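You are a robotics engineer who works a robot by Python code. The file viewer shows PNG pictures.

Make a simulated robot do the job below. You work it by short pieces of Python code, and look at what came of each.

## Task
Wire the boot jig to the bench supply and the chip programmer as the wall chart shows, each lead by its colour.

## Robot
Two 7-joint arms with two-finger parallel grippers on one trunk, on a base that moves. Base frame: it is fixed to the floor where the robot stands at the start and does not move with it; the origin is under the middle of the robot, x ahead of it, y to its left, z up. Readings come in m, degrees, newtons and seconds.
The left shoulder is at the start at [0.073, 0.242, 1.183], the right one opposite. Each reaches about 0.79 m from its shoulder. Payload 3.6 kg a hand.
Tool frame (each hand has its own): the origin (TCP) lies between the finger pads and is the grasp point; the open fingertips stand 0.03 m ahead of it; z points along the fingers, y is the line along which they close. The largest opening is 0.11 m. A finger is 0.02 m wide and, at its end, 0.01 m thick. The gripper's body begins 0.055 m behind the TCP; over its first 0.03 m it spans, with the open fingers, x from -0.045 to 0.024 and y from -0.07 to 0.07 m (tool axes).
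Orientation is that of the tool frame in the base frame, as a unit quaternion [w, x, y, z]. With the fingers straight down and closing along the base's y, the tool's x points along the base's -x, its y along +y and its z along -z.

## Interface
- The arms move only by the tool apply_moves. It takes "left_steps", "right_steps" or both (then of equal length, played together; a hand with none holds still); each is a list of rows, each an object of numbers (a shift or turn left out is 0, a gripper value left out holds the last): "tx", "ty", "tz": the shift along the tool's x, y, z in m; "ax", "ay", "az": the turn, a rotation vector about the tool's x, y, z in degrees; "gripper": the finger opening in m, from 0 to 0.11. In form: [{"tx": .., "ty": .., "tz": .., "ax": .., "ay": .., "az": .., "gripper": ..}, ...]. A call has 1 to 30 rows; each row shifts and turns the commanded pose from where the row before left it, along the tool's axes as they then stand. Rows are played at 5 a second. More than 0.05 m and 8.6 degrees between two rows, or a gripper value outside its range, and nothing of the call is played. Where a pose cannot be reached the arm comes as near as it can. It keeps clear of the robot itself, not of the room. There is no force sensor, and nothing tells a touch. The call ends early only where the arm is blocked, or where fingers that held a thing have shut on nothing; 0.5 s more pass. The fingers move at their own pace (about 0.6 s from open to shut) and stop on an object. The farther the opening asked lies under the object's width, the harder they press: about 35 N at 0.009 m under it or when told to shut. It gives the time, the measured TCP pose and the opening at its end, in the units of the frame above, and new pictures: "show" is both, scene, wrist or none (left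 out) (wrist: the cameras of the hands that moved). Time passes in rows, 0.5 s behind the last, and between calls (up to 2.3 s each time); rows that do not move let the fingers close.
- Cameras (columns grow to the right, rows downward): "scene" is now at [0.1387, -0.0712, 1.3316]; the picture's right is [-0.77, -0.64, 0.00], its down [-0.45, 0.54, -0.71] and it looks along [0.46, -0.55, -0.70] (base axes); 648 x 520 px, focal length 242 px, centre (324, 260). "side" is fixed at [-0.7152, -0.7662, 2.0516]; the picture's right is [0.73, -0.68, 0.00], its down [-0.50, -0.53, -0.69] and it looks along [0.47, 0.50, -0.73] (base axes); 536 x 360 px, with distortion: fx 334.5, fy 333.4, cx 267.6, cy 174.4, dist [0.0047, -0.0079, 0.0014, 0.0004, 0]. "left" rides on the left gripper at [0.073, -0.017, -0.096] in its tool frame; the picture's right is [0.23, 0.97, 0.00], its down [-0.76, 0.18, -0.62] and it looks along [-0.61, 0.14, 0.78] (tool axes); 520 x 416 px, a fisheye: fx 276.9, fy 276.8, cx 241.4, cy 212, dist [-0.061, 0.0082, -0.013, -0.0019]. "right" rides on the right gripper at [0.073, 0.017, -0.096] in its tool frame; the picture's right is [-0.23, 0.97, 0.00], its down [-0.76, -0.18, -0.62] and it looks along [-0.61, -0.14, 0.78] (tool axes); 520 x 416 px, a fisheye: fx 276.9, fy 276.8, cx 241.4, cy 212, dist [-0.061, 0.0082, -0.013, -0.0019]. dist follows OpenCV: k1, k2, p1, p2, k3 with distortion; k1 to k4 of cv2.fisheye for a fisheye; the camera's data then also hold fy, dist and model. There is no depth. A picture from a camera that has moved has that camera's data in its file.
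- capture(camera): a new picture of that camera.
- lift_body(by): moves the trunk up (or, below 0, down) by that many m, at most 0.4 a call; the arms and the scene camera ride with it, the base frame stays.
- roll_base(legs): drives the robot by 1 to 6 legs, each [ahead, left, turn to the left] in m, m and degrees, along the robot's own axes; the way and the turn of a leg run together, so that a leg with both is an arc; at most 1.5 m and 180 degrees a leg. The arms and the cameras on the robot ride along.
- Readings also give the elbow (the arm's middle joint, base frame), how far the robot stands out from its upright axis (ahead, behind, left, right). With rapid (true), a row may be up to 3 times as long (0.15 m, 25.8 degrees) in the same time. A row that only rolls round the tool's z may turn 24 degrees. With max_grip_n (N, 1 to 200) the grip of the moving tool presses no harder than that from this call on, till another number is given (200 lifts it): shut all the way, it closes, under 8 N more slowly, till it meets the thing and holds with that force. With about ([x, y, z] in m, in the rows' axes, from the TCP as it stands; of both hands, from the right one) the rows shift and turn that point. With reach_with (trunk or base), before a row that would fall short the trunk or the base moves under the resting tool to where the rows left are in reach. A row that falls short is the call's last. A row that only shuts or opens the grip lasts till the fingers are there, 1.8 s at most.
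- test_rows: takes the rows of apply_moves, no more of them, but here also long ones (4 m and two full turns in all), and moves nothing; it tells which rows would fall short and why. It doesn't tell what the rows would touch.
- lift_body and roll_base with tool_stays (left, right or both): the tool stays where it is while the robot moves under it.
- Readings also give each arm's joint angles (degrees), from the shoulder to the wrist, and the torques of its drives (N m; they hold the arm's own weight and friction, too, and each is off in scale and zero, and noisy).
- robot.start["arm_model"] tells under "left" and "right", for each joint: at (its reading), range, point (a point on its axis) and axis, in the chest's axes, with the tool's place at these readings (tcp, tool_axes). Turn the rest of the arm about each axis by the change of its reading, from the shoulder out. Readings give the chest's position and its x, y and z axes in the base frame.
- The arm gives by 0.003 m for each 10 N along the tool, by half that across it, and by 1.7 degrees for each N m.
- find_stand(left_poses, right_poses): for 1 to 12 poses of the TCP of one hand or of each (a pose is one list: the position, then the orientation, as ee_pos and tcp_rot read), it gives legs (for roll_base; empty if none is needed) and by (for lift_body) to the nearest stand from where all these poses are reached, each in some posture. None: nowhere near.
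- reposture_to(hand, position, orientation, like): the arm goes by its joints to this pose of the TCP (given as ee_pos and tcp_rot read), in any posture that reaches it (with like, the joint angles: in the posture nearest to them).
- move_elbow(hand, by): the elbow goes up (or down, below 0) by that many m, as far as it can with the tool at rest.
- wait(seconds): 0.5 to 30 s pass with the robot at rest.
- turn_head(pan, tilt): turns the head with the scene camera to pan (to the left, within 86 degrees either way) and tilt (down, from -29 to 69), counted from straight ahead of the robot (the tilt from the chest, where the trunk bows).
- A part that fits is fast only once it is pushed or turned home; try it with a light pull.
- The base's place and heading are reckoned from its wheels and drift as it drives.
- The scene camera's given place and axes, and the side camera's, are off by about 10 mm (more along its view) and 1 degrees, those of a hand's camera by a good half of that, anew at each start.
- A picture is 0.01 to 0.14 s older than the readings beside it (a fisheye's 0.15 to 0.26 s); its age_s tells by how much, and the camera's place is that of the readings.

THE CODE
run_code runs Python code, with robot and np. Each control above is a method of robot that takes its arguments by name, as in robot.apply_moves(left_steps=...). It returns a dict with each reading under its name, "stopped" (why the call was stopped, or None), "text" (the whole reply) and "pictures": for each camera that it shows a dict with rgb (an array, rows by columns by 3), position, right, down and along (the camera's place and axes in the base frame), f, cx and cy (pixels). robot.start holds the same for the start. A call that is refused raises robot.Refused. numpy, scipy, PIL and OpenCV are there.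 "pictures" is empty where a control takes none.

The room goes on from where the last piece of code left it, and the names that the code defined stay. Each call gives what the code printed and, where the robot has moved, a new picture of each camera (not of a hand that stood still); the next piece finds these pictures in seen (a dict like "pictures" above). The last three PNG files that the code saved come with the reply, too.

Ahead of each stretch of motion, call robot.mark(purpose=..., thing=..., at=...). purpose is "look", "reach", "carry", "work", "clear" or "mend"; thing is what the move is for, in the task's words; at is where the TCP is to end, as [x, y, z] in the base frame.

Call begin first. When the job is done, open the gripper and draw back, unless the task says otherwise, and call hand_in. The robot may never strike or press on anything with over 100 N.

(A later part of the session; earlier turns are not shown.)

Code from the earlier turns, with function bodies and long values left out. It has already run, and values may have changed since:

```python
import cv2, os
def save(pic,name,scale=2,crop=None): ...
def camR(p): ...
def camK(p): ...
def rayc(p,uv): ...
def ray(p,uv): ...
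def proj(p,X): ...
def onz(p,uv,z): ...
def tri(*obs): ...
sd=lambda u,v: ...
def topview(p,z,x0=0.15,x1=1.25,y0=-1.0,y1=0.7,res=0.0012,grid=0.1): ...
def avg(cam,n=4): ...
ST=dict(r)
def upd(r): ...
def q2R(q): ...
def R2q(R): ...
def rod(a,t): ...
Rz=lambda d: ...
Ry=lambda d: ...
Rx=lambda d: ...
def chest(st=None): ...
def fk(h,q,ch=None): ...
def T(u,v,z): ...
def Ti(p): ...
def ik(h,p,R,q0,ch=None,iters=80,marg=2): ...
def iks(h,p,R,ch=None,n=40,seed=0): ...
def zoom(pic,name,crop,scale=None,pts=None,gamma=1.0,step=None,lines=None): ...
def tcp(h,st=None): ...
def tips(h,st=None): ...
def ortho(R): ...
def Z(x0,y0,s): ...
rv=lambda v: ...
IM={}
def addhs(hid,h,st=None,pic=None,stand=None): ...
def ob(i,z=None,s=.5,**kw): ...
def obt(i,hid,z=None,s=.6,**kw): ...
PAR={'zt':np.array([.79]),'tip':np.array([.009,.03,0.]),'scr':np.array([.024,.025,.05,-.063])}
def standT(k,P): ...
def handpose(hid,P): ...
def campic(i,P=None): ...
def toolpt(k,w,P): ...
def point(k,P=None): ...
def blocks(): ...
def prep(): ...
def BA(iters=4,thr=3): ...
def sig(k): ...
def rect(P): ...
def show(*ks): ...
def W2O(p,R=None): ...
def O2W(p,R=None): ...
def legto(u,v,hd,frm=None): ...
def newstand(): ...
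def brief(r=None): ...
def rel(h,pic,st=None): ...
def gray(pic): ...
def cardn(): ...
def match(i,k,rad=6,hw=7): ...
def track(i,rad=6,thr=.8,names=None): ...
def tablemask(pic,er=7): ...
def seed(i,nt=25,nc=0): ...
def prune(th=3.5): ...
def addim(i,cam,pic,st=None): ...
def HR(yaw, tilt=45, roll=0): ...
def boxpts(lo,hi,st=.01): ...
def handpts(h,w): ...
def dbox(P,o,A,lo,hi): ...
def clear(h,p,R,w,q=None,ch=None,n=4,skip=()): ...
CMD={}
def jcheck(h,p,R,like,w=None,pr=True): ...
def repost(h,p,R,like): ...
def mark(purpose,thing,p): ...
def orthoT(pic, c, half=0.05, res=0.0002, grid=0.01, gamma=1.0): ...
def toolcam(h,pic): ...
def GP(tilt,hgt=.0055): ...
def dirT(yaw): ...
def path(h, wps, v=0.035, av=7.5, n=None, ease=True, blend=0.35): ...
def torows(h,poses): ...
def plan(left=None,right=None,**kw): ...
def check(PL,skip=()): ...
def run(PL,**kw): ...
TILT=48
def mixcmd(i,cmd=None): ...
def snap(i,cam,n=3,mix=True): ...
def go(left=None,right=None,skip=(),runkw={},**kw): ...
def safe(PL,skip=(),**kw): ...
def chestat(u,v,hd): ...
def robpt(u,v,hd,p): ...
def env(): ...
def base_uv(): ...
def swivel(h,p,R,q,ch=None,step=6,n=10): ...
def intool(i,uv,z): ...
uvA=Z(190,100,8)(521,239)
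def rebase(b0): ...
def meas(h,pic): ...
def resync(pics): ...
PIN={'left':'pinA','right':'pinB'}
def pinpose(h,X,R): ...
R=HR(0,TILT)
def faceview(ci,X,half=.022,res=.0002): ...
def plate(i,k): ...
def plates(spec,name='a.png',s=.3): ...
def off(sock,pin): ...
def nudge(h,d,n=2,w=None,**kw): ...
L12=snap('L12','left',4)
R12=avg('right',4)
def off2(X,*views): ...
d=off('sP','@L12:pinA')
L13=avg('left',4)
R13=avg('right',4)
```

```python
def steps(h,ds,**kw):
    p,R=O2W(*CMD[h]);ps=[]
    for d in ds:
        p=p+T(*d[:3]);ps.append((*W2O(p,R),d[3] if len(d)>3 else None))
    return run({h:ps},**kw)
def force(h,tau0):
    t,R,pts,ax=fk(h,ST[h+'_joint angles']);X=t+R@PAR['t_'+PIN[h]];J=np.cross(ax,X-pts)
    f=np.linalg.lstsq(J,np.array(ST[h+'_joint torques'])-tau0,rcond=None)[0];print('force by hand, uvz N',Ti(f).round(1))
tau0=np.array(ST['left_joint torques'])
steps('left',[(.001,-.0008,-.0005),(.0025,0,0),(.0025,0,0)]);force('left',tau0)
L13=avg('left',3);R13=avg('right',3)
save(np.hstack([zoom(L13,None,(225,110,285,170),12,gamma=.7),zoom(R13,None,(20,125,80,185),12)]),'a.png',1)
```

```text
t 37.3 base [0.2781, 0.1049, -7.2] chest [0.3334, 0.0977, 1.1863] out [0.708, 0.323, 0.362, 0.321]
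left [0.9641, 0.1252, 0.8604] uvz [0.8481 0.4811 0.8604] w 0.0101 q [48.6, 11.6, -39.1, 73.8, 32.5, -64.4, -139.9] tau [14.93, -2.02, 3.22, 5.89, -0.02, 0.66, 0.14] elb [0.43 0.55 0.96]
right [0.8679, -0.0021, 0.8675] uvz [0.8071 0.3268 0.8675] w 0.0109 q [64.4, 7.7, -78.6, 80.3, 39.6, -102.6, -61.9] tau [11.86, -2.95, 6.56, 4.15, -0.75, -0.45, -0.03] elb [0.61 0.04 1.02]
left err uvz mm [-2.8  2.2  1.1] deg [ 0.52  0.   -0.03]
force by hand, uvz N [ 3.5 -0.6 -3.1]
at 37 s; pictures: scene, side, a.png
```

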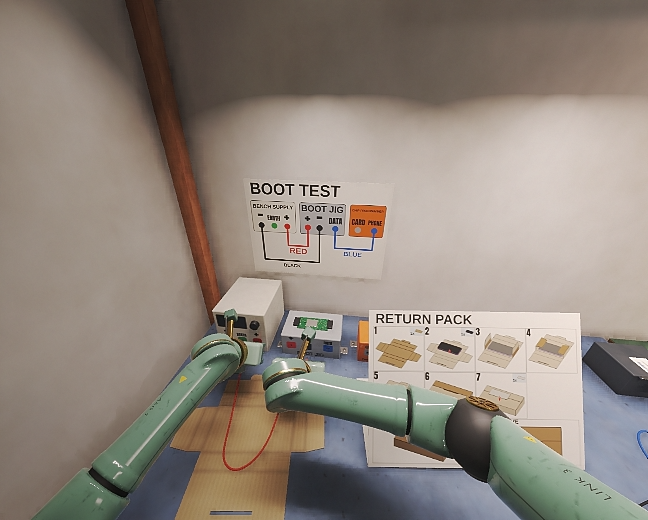

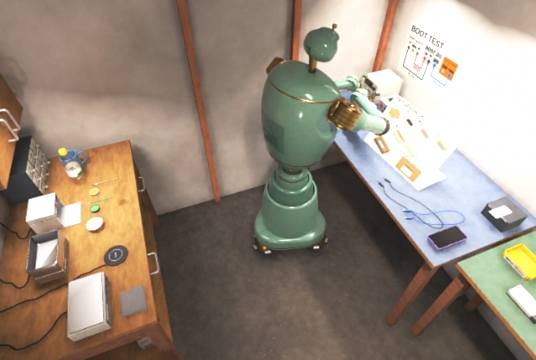

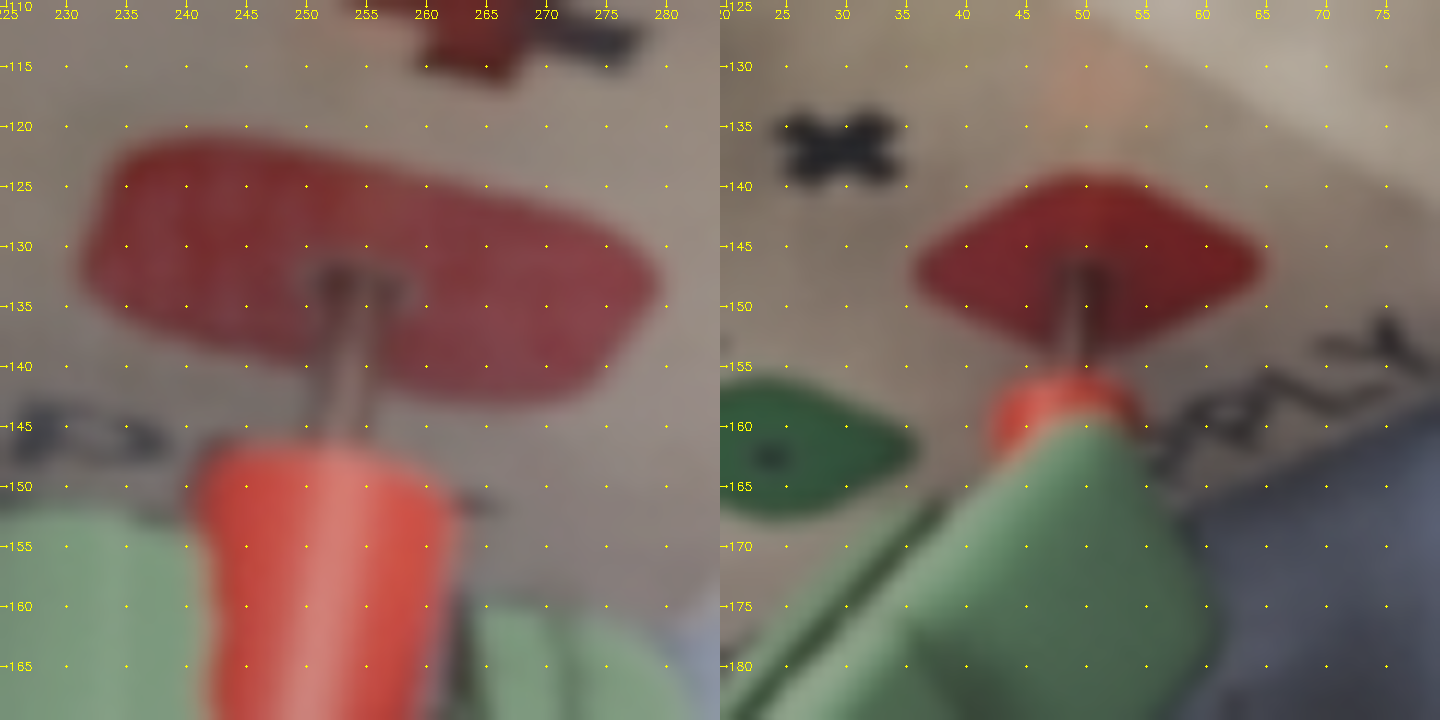

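```python
steps('left',[(.0025,0,0)]*4);force('left',tau0)
L13=avg('left',3);R13=avg('right',3)
save(np.hstack([zoom(L13,None,(220,115,280,175),12,gamma=.7),zoom(R13,None,(20,125,80,185),12)]),'a.png',1)
```

```text
t 38.5 base [0.2781, 0.1049, -7.2] chest [0.3326, 0.0979, 1.1856] out [0.718, 0.323, 0.357, 0.321]
left [0.9744, 0.1203, 0.8616] uvz [0.8595 0.4804 0.8616] w 0.0101 q [50.7, 10.6, -39.5, 69.9, 33.5, -62.6, -141.6] tau [16.43, -0.72, 4.18, 5.86, -0.57, 0.68, 0.26] elb [0.44 0.55 0.97]
right [0.8665, -0.0023, 0.8671] uvz [0.8059 0.3261 0.8671] w 0.0109 q [64.4, 7.7, -78.6, 80.3, 39.6, -102.6, -61.9] tau [12.01, -2.5, 6.69, 4.46, -0.72, -0.45, -0.03] elb [0.61 0.04 1.01]
left err uvz mm [-1.4  1.5  2.3] deg [ 0.05 -0.07  0.13]
force by hand, uvz N [ 5.4  1.6 -2.1]
at 38 s; pictures: scene, left, side, a.png
```

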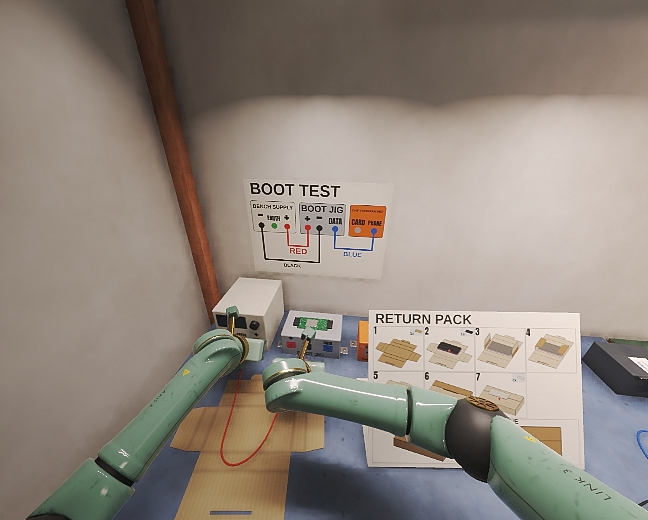

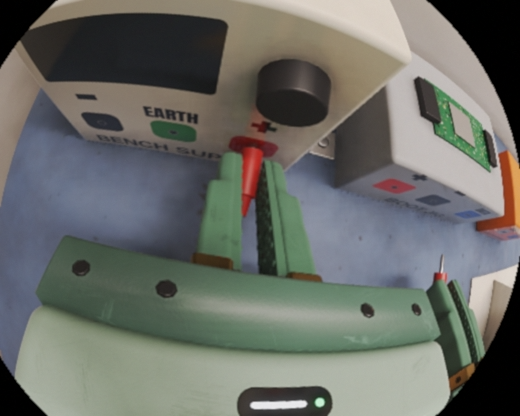

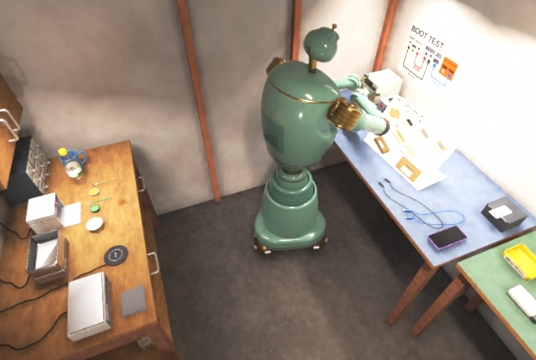

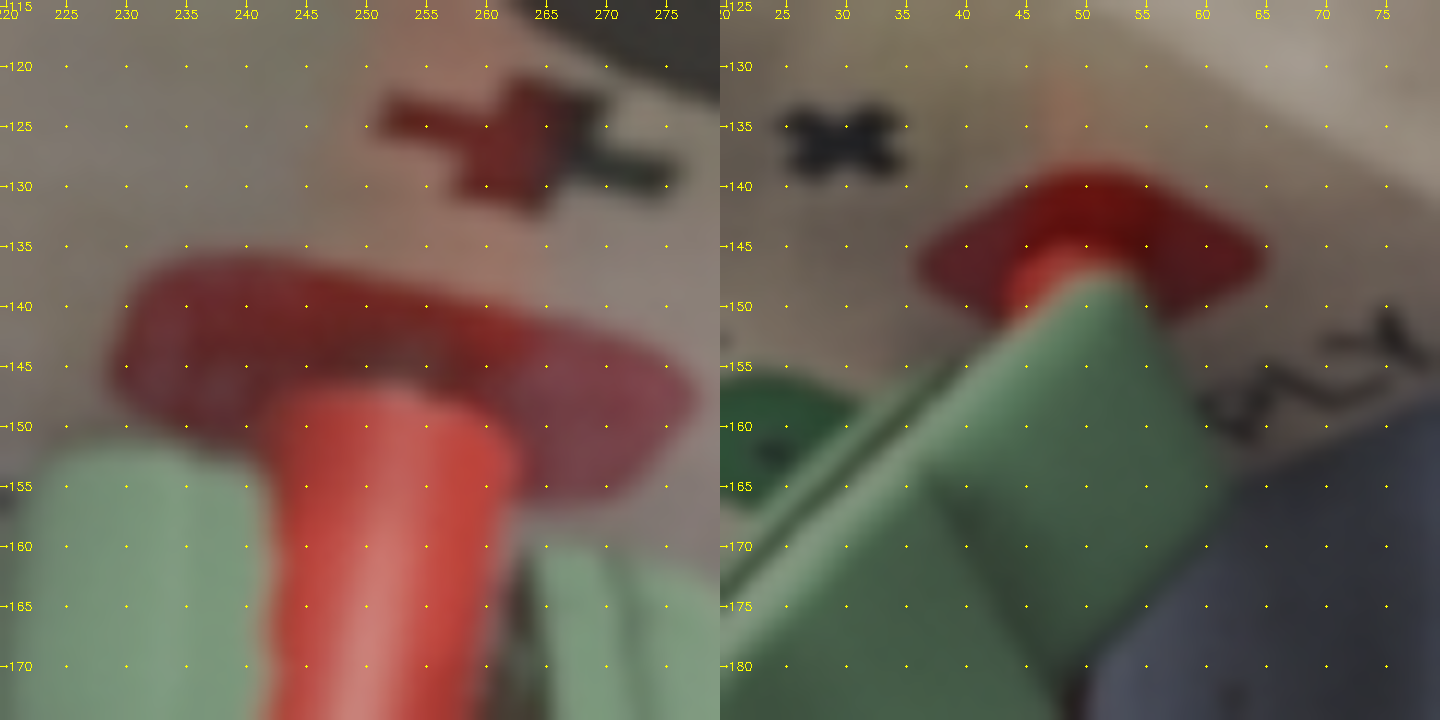

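```python
steps('left',[(.002,0,.0005),(.002,0,0),(.0015,0,0)]);force('left',tau0)
L14=avg('left',3);R14=avg('right',3)
save(np.hstack([zoom(L14,None,(220,115,280,175),12,gamma=.7),zoom(R14,None,(20,125,80,185),12)]),'a.png',1)
```

```text
t 39.3 base [0.278, 0.1049, -7.2] chest [0.3293, 0.0987, 1.1854] out [0.719, 0.323, 0.355, 0.321]
left [0.9747, 0.1202, 0.8618] uvz [0.8598 0.4804 0.8618] w 0.0101 q [51.3, 10.2, -39.6, 68.8, 34.1, -62.9, -142.0] tau [21.2, -1.99, 5.18, 5.54, -1.04, 1.88, 0.18] elb [0.44 0.55 0.97]
right [0.8662, -0.0012, 0.8679] uvz [0.8052 0.327  0.8679] w 0.0109 q [64.4, 7.7, -78.6, 80.3, 39.6, -102.6, -61.9] tau [11.87, -2.6, 6.68, 4.4, -0.73, -0.49, -0.01] elb [0.61 0.04 1.01]
left err uvz mm [-6.6  1.6  2. ] deg [ 0.03 -0.7   0.2 ]
force by hand, uvz N [27.5  1.7 -6.5]
at 39 s; pictures: scene, side, a.png
```

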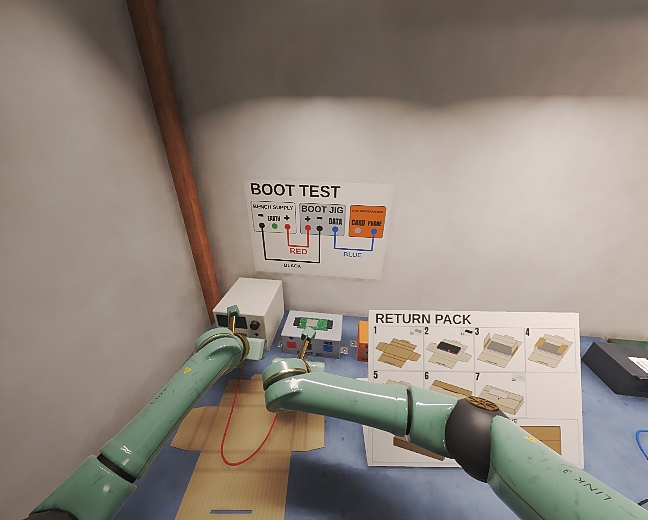

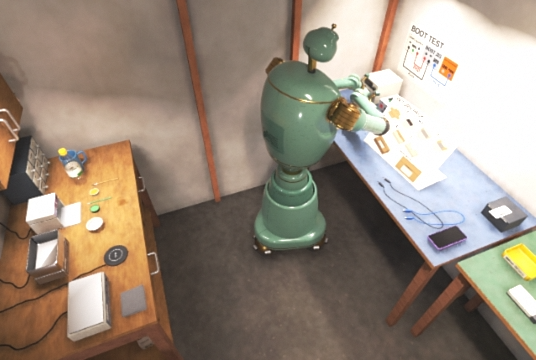

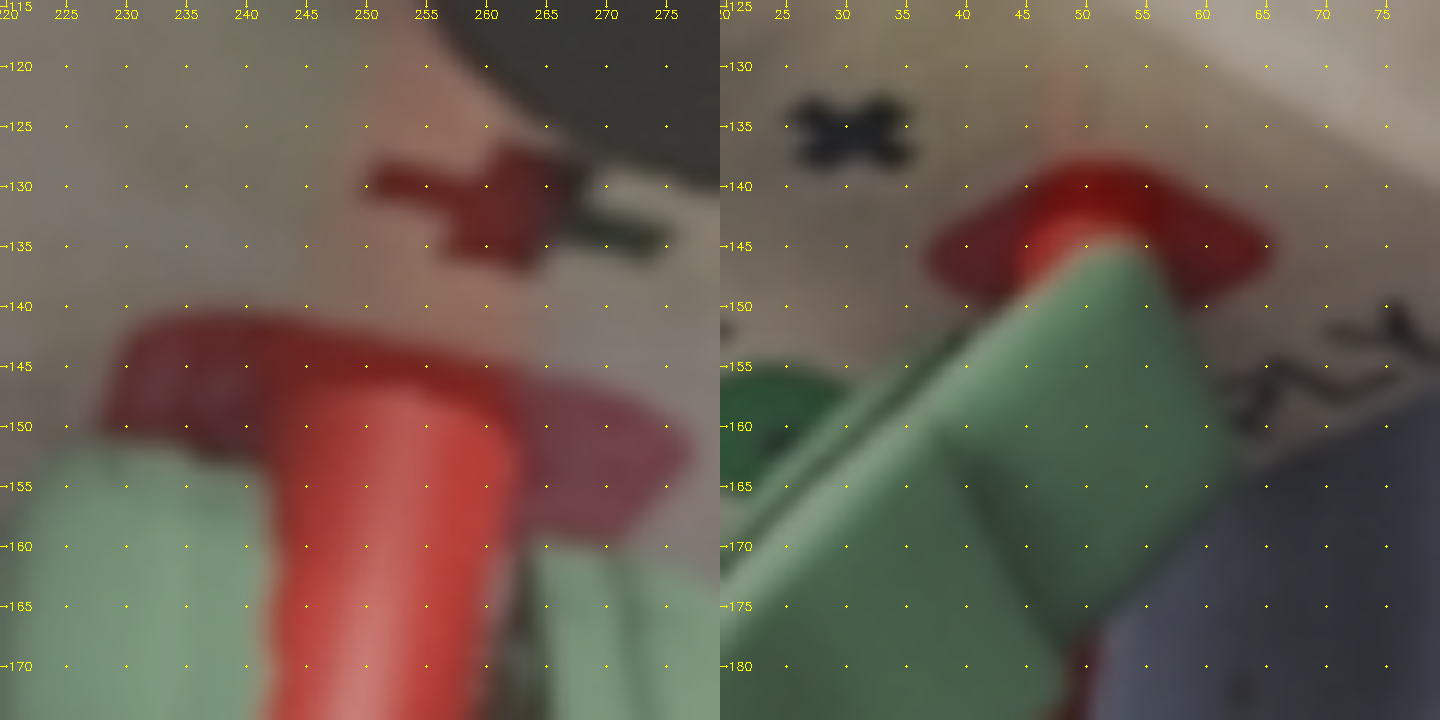

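```python
steps('left',[(-.003,.0005,.0005),(-.003,0,0)]);force('left',tau0)
L15=avg('left',3);R15=avg('right',3)
save(np.hstack([zoom(L15,None,(220,115,280,175),12,gamma=.7),zoom(R15,None,(20,125,80,185),12)]),'a.png',1)
```

```text
t 40.0 base [0.2784, 0.1048, -7.3] chest [0.3325, 0.0964, 1.1853] out [0.718, 0.323, 0.357, 0.321]
left [0.9746, 0.1203, 0.8616] uvz [0.8597 0.4805 0.8616] w 0.0101 q [50.8, 10.8, -39.6, 70.1, 33.8, -63.0, -141.5] tau [16.52, 0.08, 4.49, 6.17, -0.65, 0.79, 0.18] elb [0.44 0.55 0.97]
right [0.8673, -0.0021, 0.8671] uvz [0.8066 0.3266 0.8671] w 0.0109 q [64.4, 7.7, -78.6, 80.4, 39.7, -102.6, -61.9] tau [11.99, -2.37, 6.67, 4.42, -0.73, -0.46, -0.01] elb [0.61 0.04 1.01]
left err uvz mm [-0.7  1.1  1.3] deg [ 0.02 -0.32  0.09]
force by hand, uvz N [ 2.1  2.5 -0.3]
at 40 s; pictures: scene, side, a.png
```

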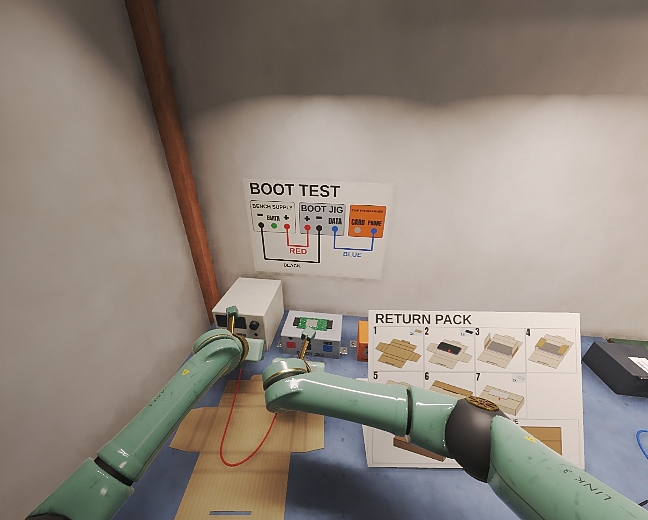

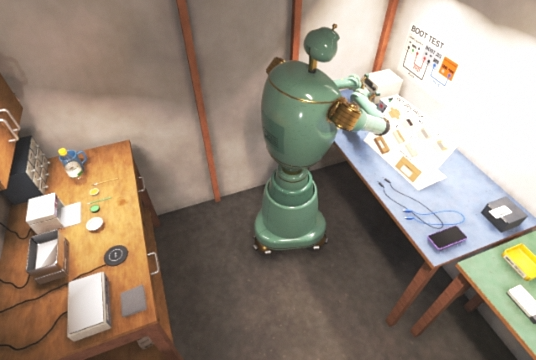

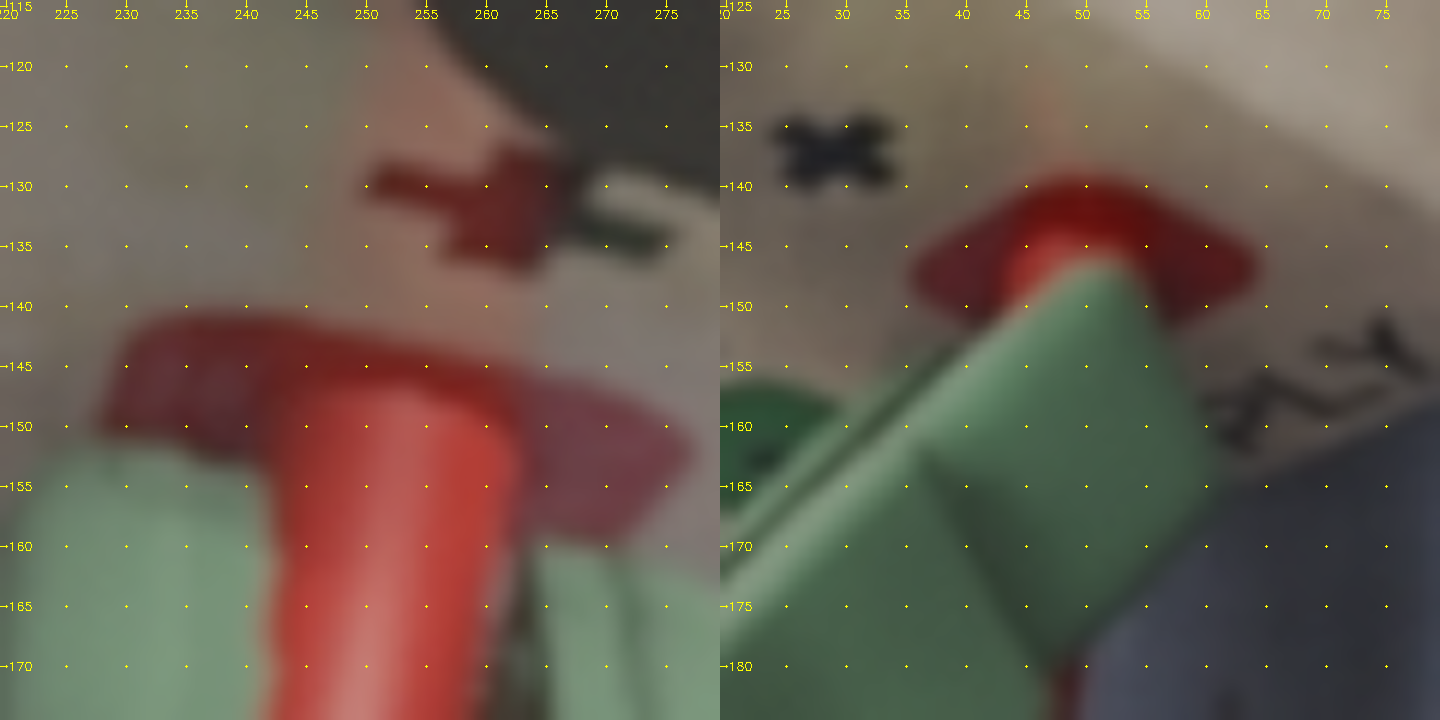

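```python
steps('left',[(-.0015,0,0)]);force('left',tau0)
L15=avg('left',3);R15=avg('right',3)
save(np.hstack([zoom(L15,None,(220,115,280,175),8,gamma=.7),zoom(R15,None,(20,125,80,185),8)]),'a.png',1)
```

```text
t 40.5 base [0.2783, 0.1048, -7.3] chest [0.3326, 0.0965, 1.185] out [0.718, 0.323, 0.358, 0.321]
left [0.9745, 0.1203, 0.8615] uvz [0.8596 0.4804 0.8615] w 0.0101 q [50.6, 10.9, -39.6, 70.5, 33.6, -62.8, -141.4] tau [15.31, 1.24, 4.48, 6.37, -0.42, 0.11, 0.12] elb [0.44 0.55 0.97]
right [0.8679, -0.0027, 0.8671] uvz [0.8074 0.3263 0.8671] w 0.0109 q [64.4, 7.7, -78.6, 80.4, 39.7, -102.6, -61.9] tau [11.93, -2.6, 6.74, 4.46, -0.72, -0.47, -0.02] elb [0.61 0.04 1.01]
left err uvz mm [0.7 1.1 1.2] deg [ 0.05 -0.07  0.13]
force by hand, uvz N [-7.4  3.5  2.5]
at 41 s; pictures: scene, side, a.png
```

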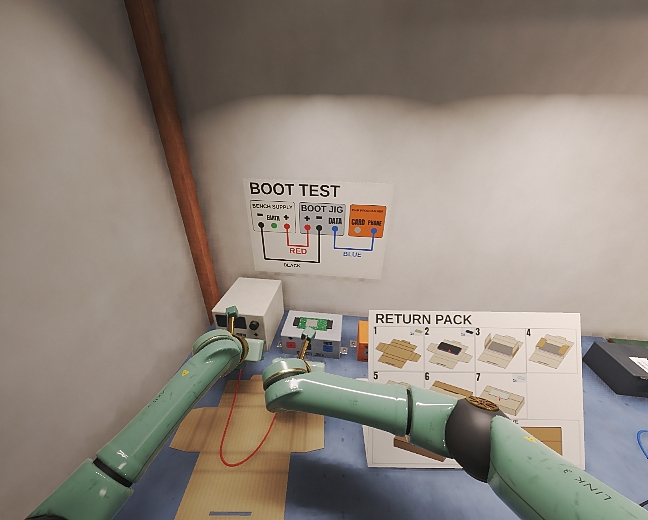

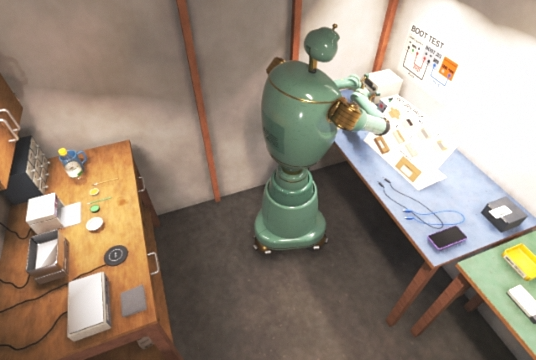

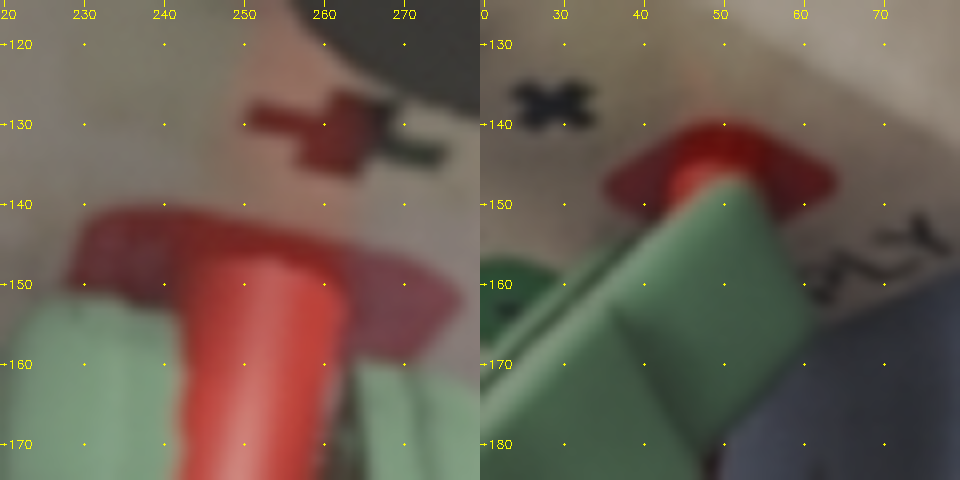

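```python
p,R=O2W(*CMD['left']);pw=T(.805,.52,.892)
mark('clear','red lead',pw)
PL=plan(left=[(p+T(-.02,0,.025),R),(pw,R)],v=.02)
PL['left']=[(*CMD['left'],.028)]+PL['left']
safe(PL)
R=HR(0,TILT)
mark('work','red lead into the boot jig',pinpose('right',point('jP')+T(.014,0,0),R)[0])
go(right=[pinpose('right',point('jP')+T(-.016,0,0),R),pinpose('right',point('jP')+T(-.005,0,0),R)],v=.012)
L16=snap('L16','left',4);R16=snap('R16','right',4)
def pair(ia,ib,X,name='a.png',hw=30,sc=12,pics=None):
    ims=[];o=[]
    for n,i in enumerate((ia,ib)):
        u,v=proj(campic(i),X)[0].round().astype(int);pic=pics[n] if pics else IM[i]['pic'];H,W=pic['rgb'].shape[:2]
        x0=int(np.clip(u-hw,0,W-2*hw));y0=int(np.clip(v-hw+5,0,H-2*hw));o.append((x0,y0));ims.append(zoom(pic,None,(x0,y0,x0+2*hw,y0+2*hw),sc,gamma=.75))
    save(np.hstack(ims),name,1);print('origins',o);return Z(*o[0],sc),Z(o[1][0]-2*hw,o[1][1],sc)
za,zb=pair('R16','L16',point('jP'))
```

```text
left 7 rows; q [  44.   21.  -35.   90.   41.  -73. -139.] err 0 [((0.006, 0), ('finger', 'supply')), ((0.018, 2), ('finger', 'knob')), ((0.035, 0), ('finger', 'table')), ((0.035, 6), ('upper', 'post')), ((0.043, 0), ('body', 'knob'))]
every row is in reach
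t 42.6 base [0.2782, 0.1048, -7.2] chest [0.3321, 0.097, 1.1852] out [0.679, 0.323, 0.413, 0.321]
left [0.9382, 0.1818, 0.8922] uvz [0.8028 0.5237 0.8922] w 0.0281 q [43.8, 21.0, -34.4, 89.9, 41.4, -73.8, -139.2] tau [15.05, 0.51, 4.76, 5.37, -0.17, 0.56, 0.17] elb [0.39 0.6  0.95]
right [0.8675, -0.0022, 0.8673] uvz [0.8068 0.3266 0.8673] w 0.0109 q [64.4, 7.7, -78.6, 80.3, 39.6, -102.6, -61.9] tau [11.86, -2.98, 6.67, 4.26, -0.73, -0.5, -0.01] elb [0.61 0.04 1.01]
left err uvz mm [-2.2  3.7  0.2] deg [ 0.05 -0.07  0.13]
right 7 rows; q [ 70.  -5. -81.  55.  37. -88. -69.] err 0 [((0.023, 6), ('finger', 'jig')), ((0.035, 5), ('finger', 'table')), ((0.056, 0), ('fore', 'card')), ((0.059, 6), ('finger', 'supply')), ((0.065, 6), ('body', 'knob'))]
every row is in reach
t 44.6 base [0.2782, 0.1049, -7.2] chest [0.3318, 0.0981, 1.1852] out [0.679, 0.323, 0.413, 0.3]
left [0.9386, 0.182, 0.8919] uvz [0.8031 0.524  0.8919] w 0.0281 q [43.8, 21.0, -34.4, 89.8, 41.5, -73.7, -139.2] tau [14.39, 1.45, 4.66, 5.69, -0.13, 0.54, 0.17] elb [0.39 0.6  0.95]
right [0.9215, 0.0344, 0.8581] uvz [0.843  0.3809 0.8581] w 0.0109 q [69.4, -5.2, -80.7, 55.3, 36.6, -87.5, -69.3] tau [12.71, -2.89, 5.33, 4.04, -0.72, -0.49, 0.01] elb [0.6  0.11 1.03]
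right err uvz mm [ 0.7  0.6 -2.1] deg [ 0.35  0.18 -0.05]
origins [(195, 96), (374, 124)]
at 45 s; pictures: scene, right, left, side, a.png
```

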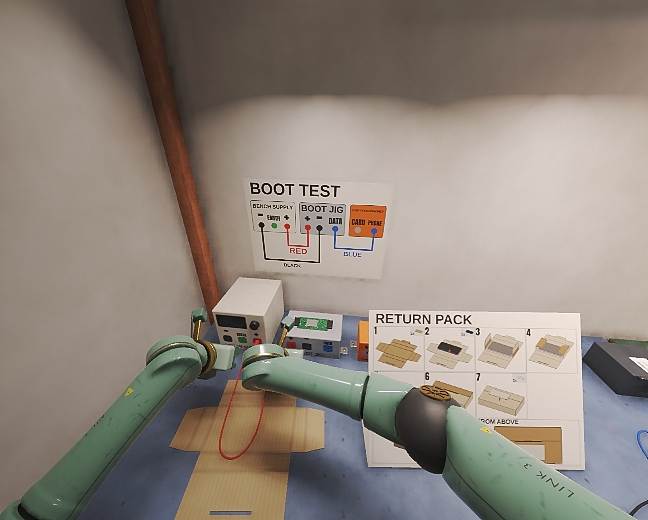

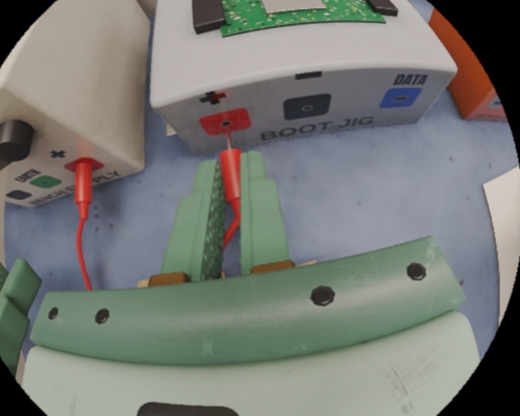

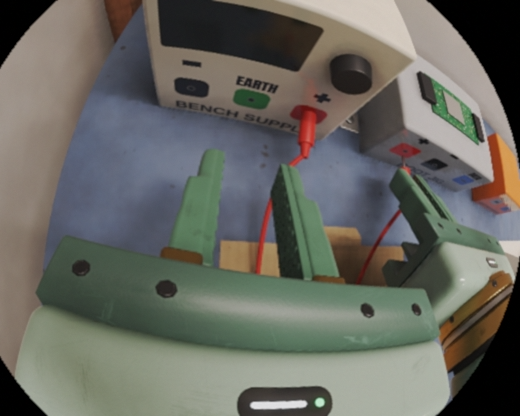

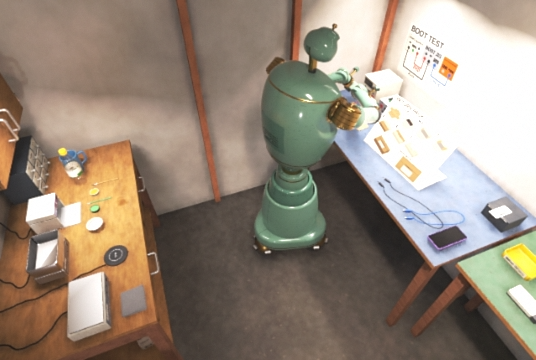

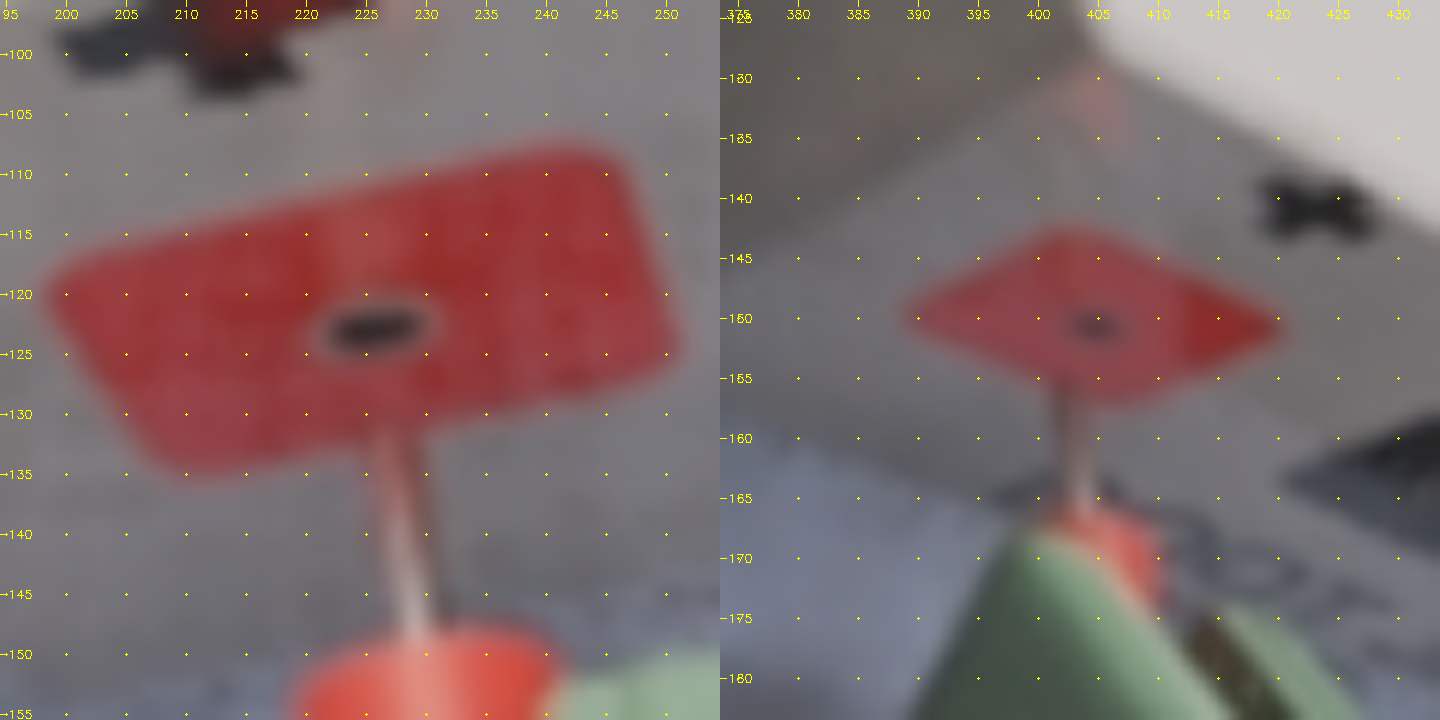

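```python
uvB2=(227.0,130.0)
d=off2(point('jP'),('R16',(225.8,123.1),uvB2),('L16',(404.8,150.7),(402.7,154.5)))
assert abs(d[1])<.004 and abs(d[2])<.004
steps('right',[(d[0]-.0015,d[1],d[2])])
za,zb=pair('R16','L16',point('jP'),pics=[avg('right',3),avg('left',3)])
```

```text
socket - pin uvz mm [ 2.9  -0.39  2.98] res px [-0.02 -0.05 -0.03  0.09] sd(.4px) [0.34 0.2  0.52]
t 45.2 base [0.2782, 0.1049, -7.2] chest [0.3318, 0.0981, 1.1852] out [0.679, 0.323, 0.413, 0.3]
left [0.9387, 0.1821, 0.8919] uvz [0.8031 0.5241 0.8919] w 0.0281 q [43.8, 21.0, -34.4, 89.8, 41.5, -73.7, -139.2] tau [14.1, 1.15, 4.28, 5.9, -0.13, 0.41, 0.2] elb [0.39 0.6  0.95]
right [0.9221, 0.0335, 0.8625] uvz [0.8439 0.3803 0.8625] w 0.0109 q [69.7, -5.0, -80.4, 55.5, 37.0, -87.8, -69.6] tau [13.04, -3.56, 5.62, 3.2, -0.62, -0.33, -0.04] elb [0.6  0.11 1.04]
right err uvz mm [ 0.2  0.4 -0.7] deg [ 0.23  0.06 -0.13]
origins [(195, 96), (374, 124)]
at 45 s; pictures: scene, right, side, a.png
```

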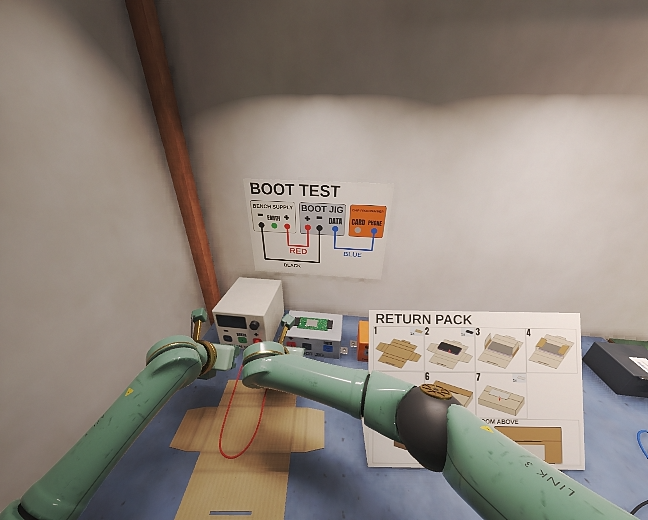

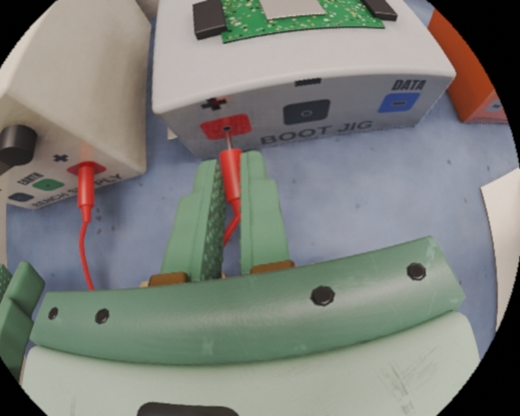

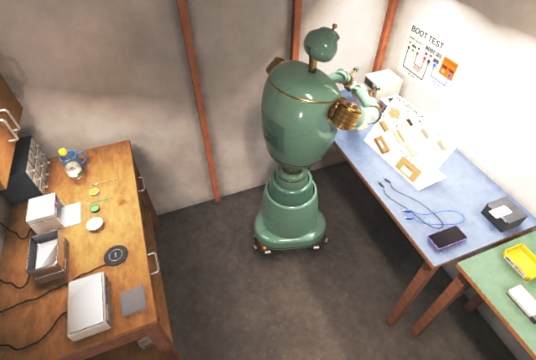

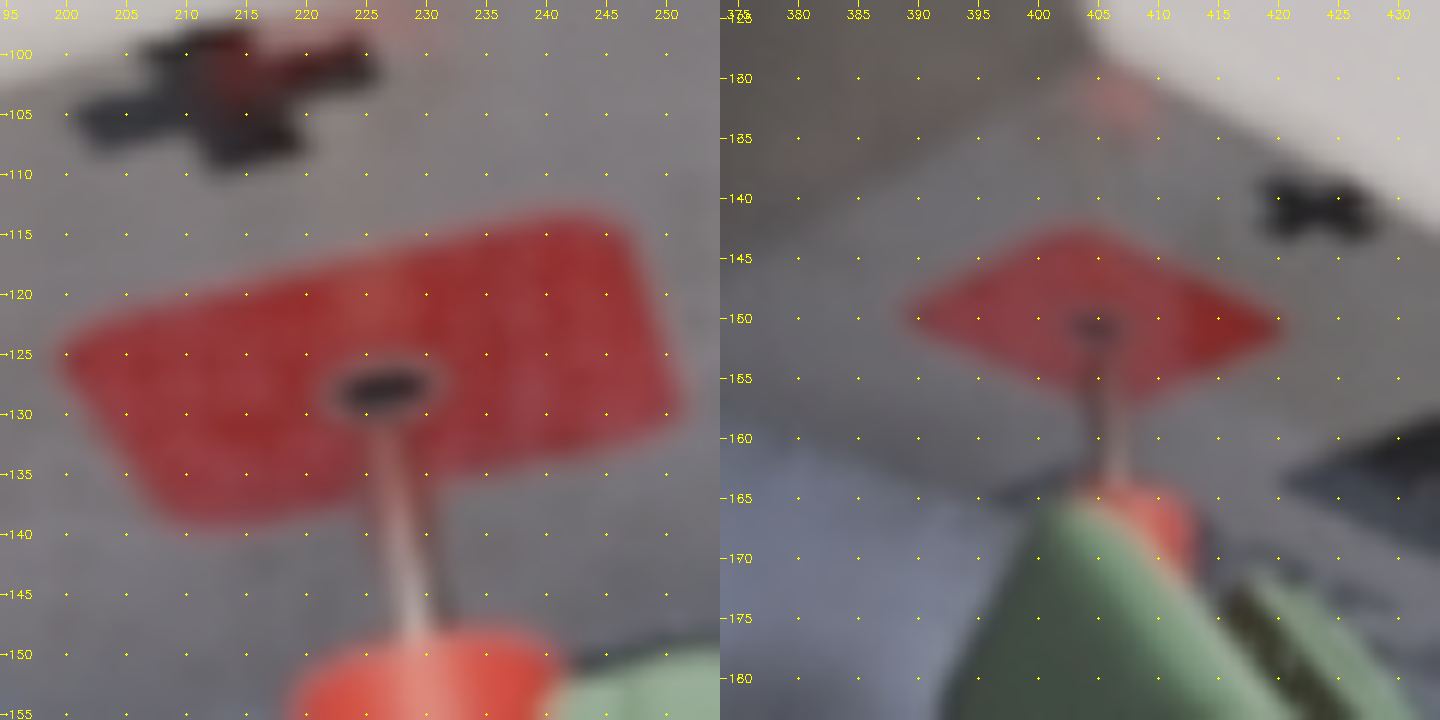

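```python
tau0=np.array(ST['right_joint torques']);p0=np.array(ST['right_ee_pos'])
steps('right',[(.002,0,-.0004),(.003,0,0),(.003,0,0)]);force('right',tau0)
adv=Ti(np.array(ST['right_ee_pos'])-p0)[0];print('advance',adv)
if adv>.0042:
    steps('right',[(.003,0,0),(.003,0,0),(.003,0,0),(.0022,0,0)]);force('right',tau0);print('advance',Ti(np.array(ST['right_ee_pos'])-p0)[0])
za,zb=pair('R16','L16',point('jP')+T(-.008,0,0),pics=[avg('right',3),avg('left',3)])
```

```text
t 46.0 base [0.2781, 0.1049, -7.2] chest [0.3316, 0.0981, 1.1851] out [0.685, 0.323, 0.413, 0.3]
left [0.9385, 0.1821, 0.892] uvz [0.8029 0.5241 0.892 ] w 0.0281 q [43.8, 21.0, -34.4, 89.8, 41.5, -73.7, -139.2] tau [14.97, 1.01, 4.22, 6.32, -0.15, 0.49, 0.24] elb [0.39 0.6  0.95]
right [0.9291, 0.0312, 0.8622] uvz [0.8512 0.3808 0.8622] w 0.0109 q [70.2, -5.5, -80.4, 53.4, 37.1, -85.8, -71.0] tau [15.03, -2.15, 5.95, 3.44, -1.4, -0.65, -0.05] elb [0.6  0.11 1.04]
right err uvz mm [-0.5  0.9 -0.6] deg [ 0.41 -0.24 -0.08]
force by hand, uvz N [ 0.5 -1.9  3.3]
advance 0.007349217195617193
t 47.4 base [0.2781, 0.1049, -7.2] chest [0.3313, 0.0982, 1.1852] out [0.694, 0.323, 0.413, 0.301]
left [0.9383, 0.1822, 0.8922] uvz [0.8027 0.5241 0.8922] w 0.0281 q [43.8, 21.0, -34.4, 89.8, 41.5, -73.7, -139.2] tau [14.65, 1.06, 4.55, 6.06, -0.24, 0.53, 0.22] elb [0.39 0.6  0.95]
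right [0.9372, 0.0272, 0.862] uvz [0.8602 0.3801 0.862 ] w 0.0109 q [71.1, -6.6, -80.3, 49.8, 37.3, -83.1, -73.1] tau [17.18, -2.12, 6.1, 2.45, -2.1, -0.53, -0.03] elb [0.6  0.12 1.04]
right err uvz mm [-2.7  0.3 -0.8] deg [ 0.38 -0.49 -0.11]
force by hand, uvz N [6.8 1.3 2.7]
advance 0.016361240552658047
origins [(197, 108), (374, 132)]
at 47 s; pictures: scene, right, side, a.png
```

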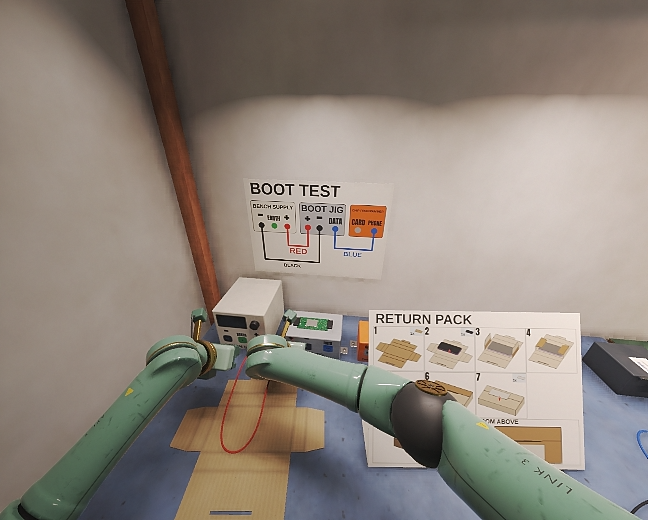

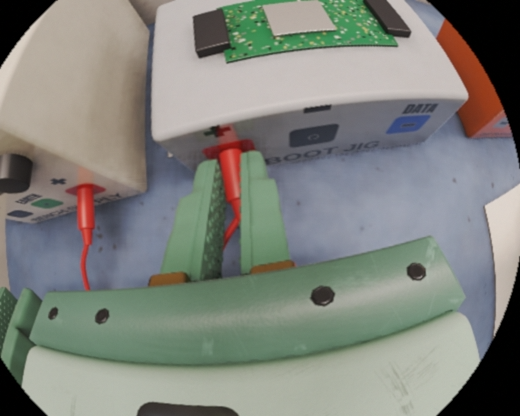

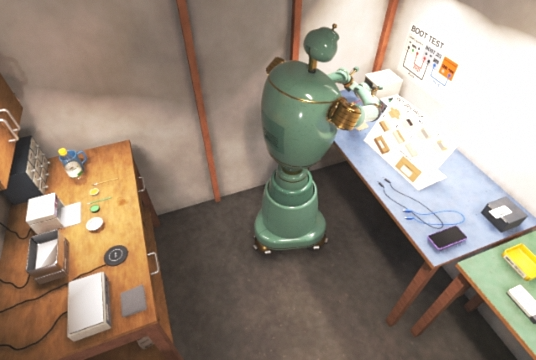

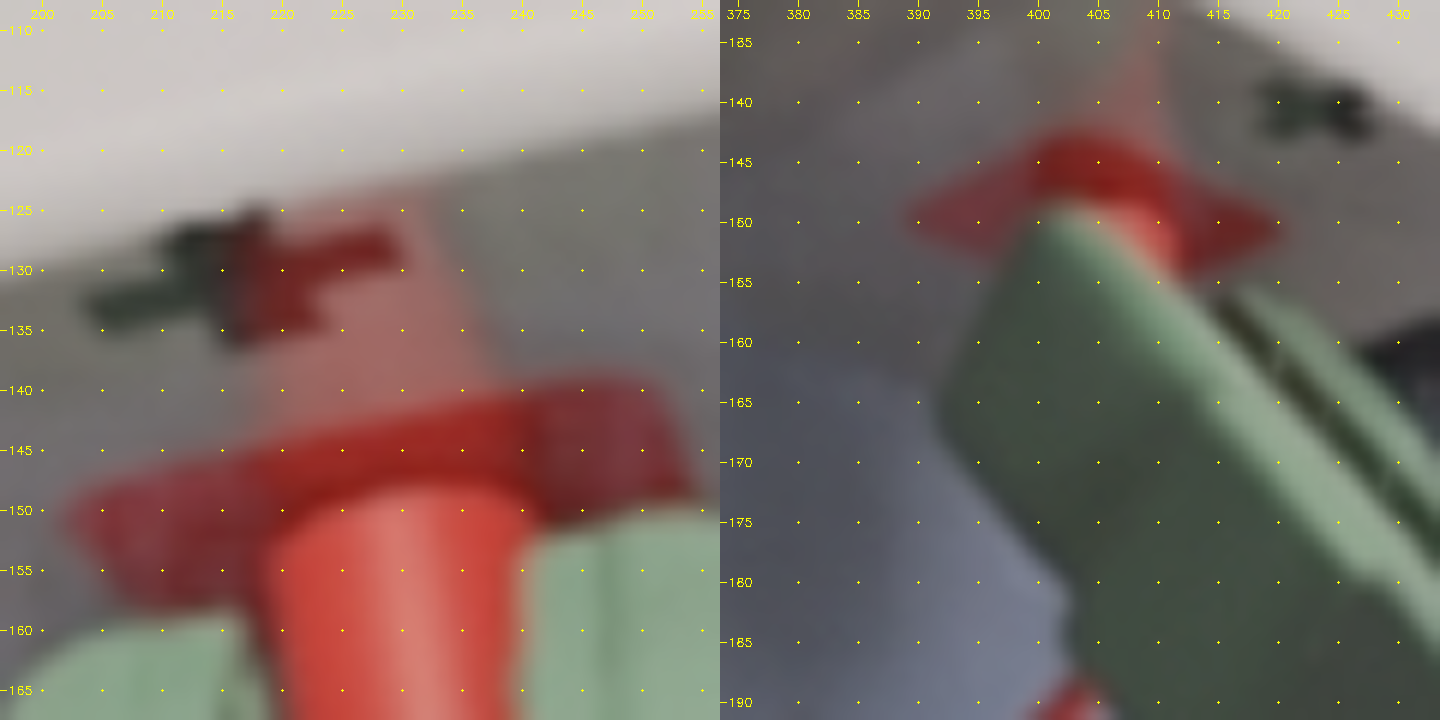

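```python
steps('right',[(.0017,0,-.0004),(.0017,0,0)]);force('right',tau0);print('advance',Ti(np.array(ST['right_ee_pos'])-p0)[0])
za,zb=pair('R16','L16',point('jP')+T(-.008,0,0),pics=[avg('right',3),avg('left',3)],sc=8)
```

```text
t 48.0 base [0.278, 0.1049, -7.2] chest [0.3315, 0.0982, 1.1855] out [0.694, 0.323, 0.413, 0.301]
left [0.9384, 0.1814, 0.8941] uvz [0.8031 0.5234 0.8941] w 0.0281 q [43.8, 21.0, -34.4, 89.8, 41.5, -73.7, -139.2] tau [14.44, 0.91, 4.35, 5.73, -0.18, 0.53, 0.19] elb [0.39 0.6  0.95]
right [0.9386, 0.027, 0.8619] uvz [0.8616 0.3805 0.8619] w 0.0109 q [71.1, -6.7, -80.4, 49.1, 37.2, -82.3, -73.5] tau [17.68, -0.2, 6.54, 1.13, -2.36, -0.82, -0.02] elb [0.6  0.12 1.05]
right err uvz mm [-4.7  0.6 -0.5] deg [ 0.47 -0.46 -0.05]
force by hand, uvz N [10.2  0.4  1.9]
advance 0.0177324253903039
origins [(197, 108), (374, 132)]
at 48 s; pictures: scene, side, a.png
```

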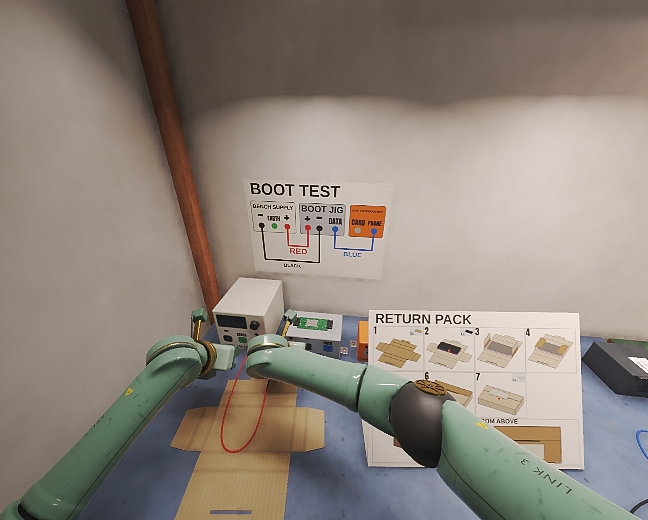

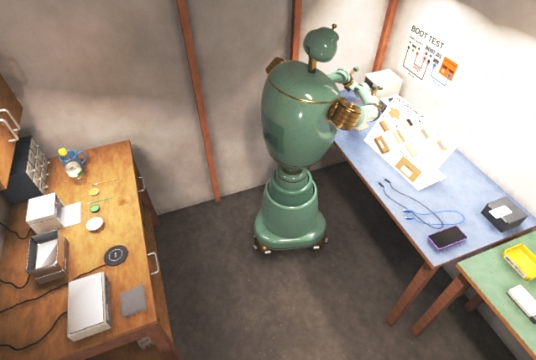

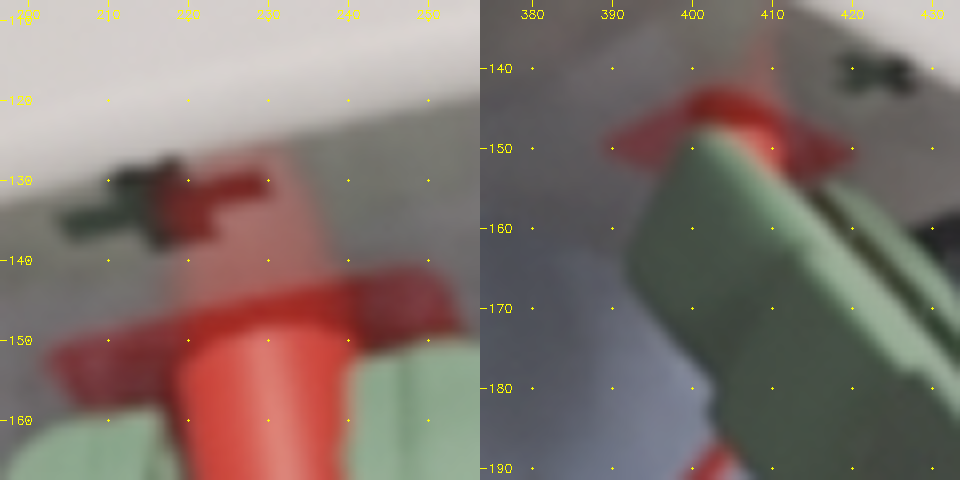

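```python
def shift(a,b,box):
    x0,y0,x1,y1=box;s=cv2.matchTemplate(gray(b)[y0-8:y1+8,x0-8:x1+8],gray(a)[y0:y1,x0:x1],cv2.TM_CCOEFF_NORMED);y,x=np.unravel_index(s.argmax(),s.shape)
    sub=lambda a,b,c:.5*(a-c)/(a-2*b+c)
    return (np.array([x-8+sub(*s[y,x-1:x+2]),y-8+sub(*s[y-1:y+2,x])]).round(2) if 0<x<16 and 0<y<16 else (x-8,y-8)),round(float(s.max()),2)
A0=avg('right',3)
steps('right',[(.0025,0,0)]);force('right',tau0)
A1=avg('right',3);print('face shift px',shift(A0,A1,(198,120,240,143)))
za,zb=pair('R16','L16',point('jP')+T(-.008,0,0),pics=[A1,avg('left',3)],sc=8)
```

```text
t 48.4 base [0.278, 0.1049, -7.2] chest [0.3295, 0.0979, 1.1866] out [0.695, 0.323, 0.413, 0.301]
left [0.9373, 0.1817, 0.8941] uvz [0.802  0.5232 0.8941] w 0.0281 q [43.8, 21.0, -34.4, 89.8, 41.5, -73.7, -139.2] tau [14.72, 0.44, 4.55, 5.96, -0.19, 0.55, 0.18] elb [0.39 0.6  0.95]
right [0.9387, 0.0271, 0.862] uvz [0.8617 0.3806 0.862 ] w 0.0109 q [71.3, -7.0, -80.3, 48.4, 37.4, -82.1, -73.8] tau [19.26, 0.51, 6.89, 0.52, -3.05, -0.59, -0.04] elb [0.6  0.12 1.05]
right err uvz mm [-7.1  0.7 -0.4] deg [ 0.39 -0.72  0.02]
force by hand, uvz N [15.9  2.7  1.1]
face shift px (array([0.28, 0.13]), 1.0)
origins [(197, 108), (374, 132)]
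at 48 s; pictures: scene, side, a.png
```

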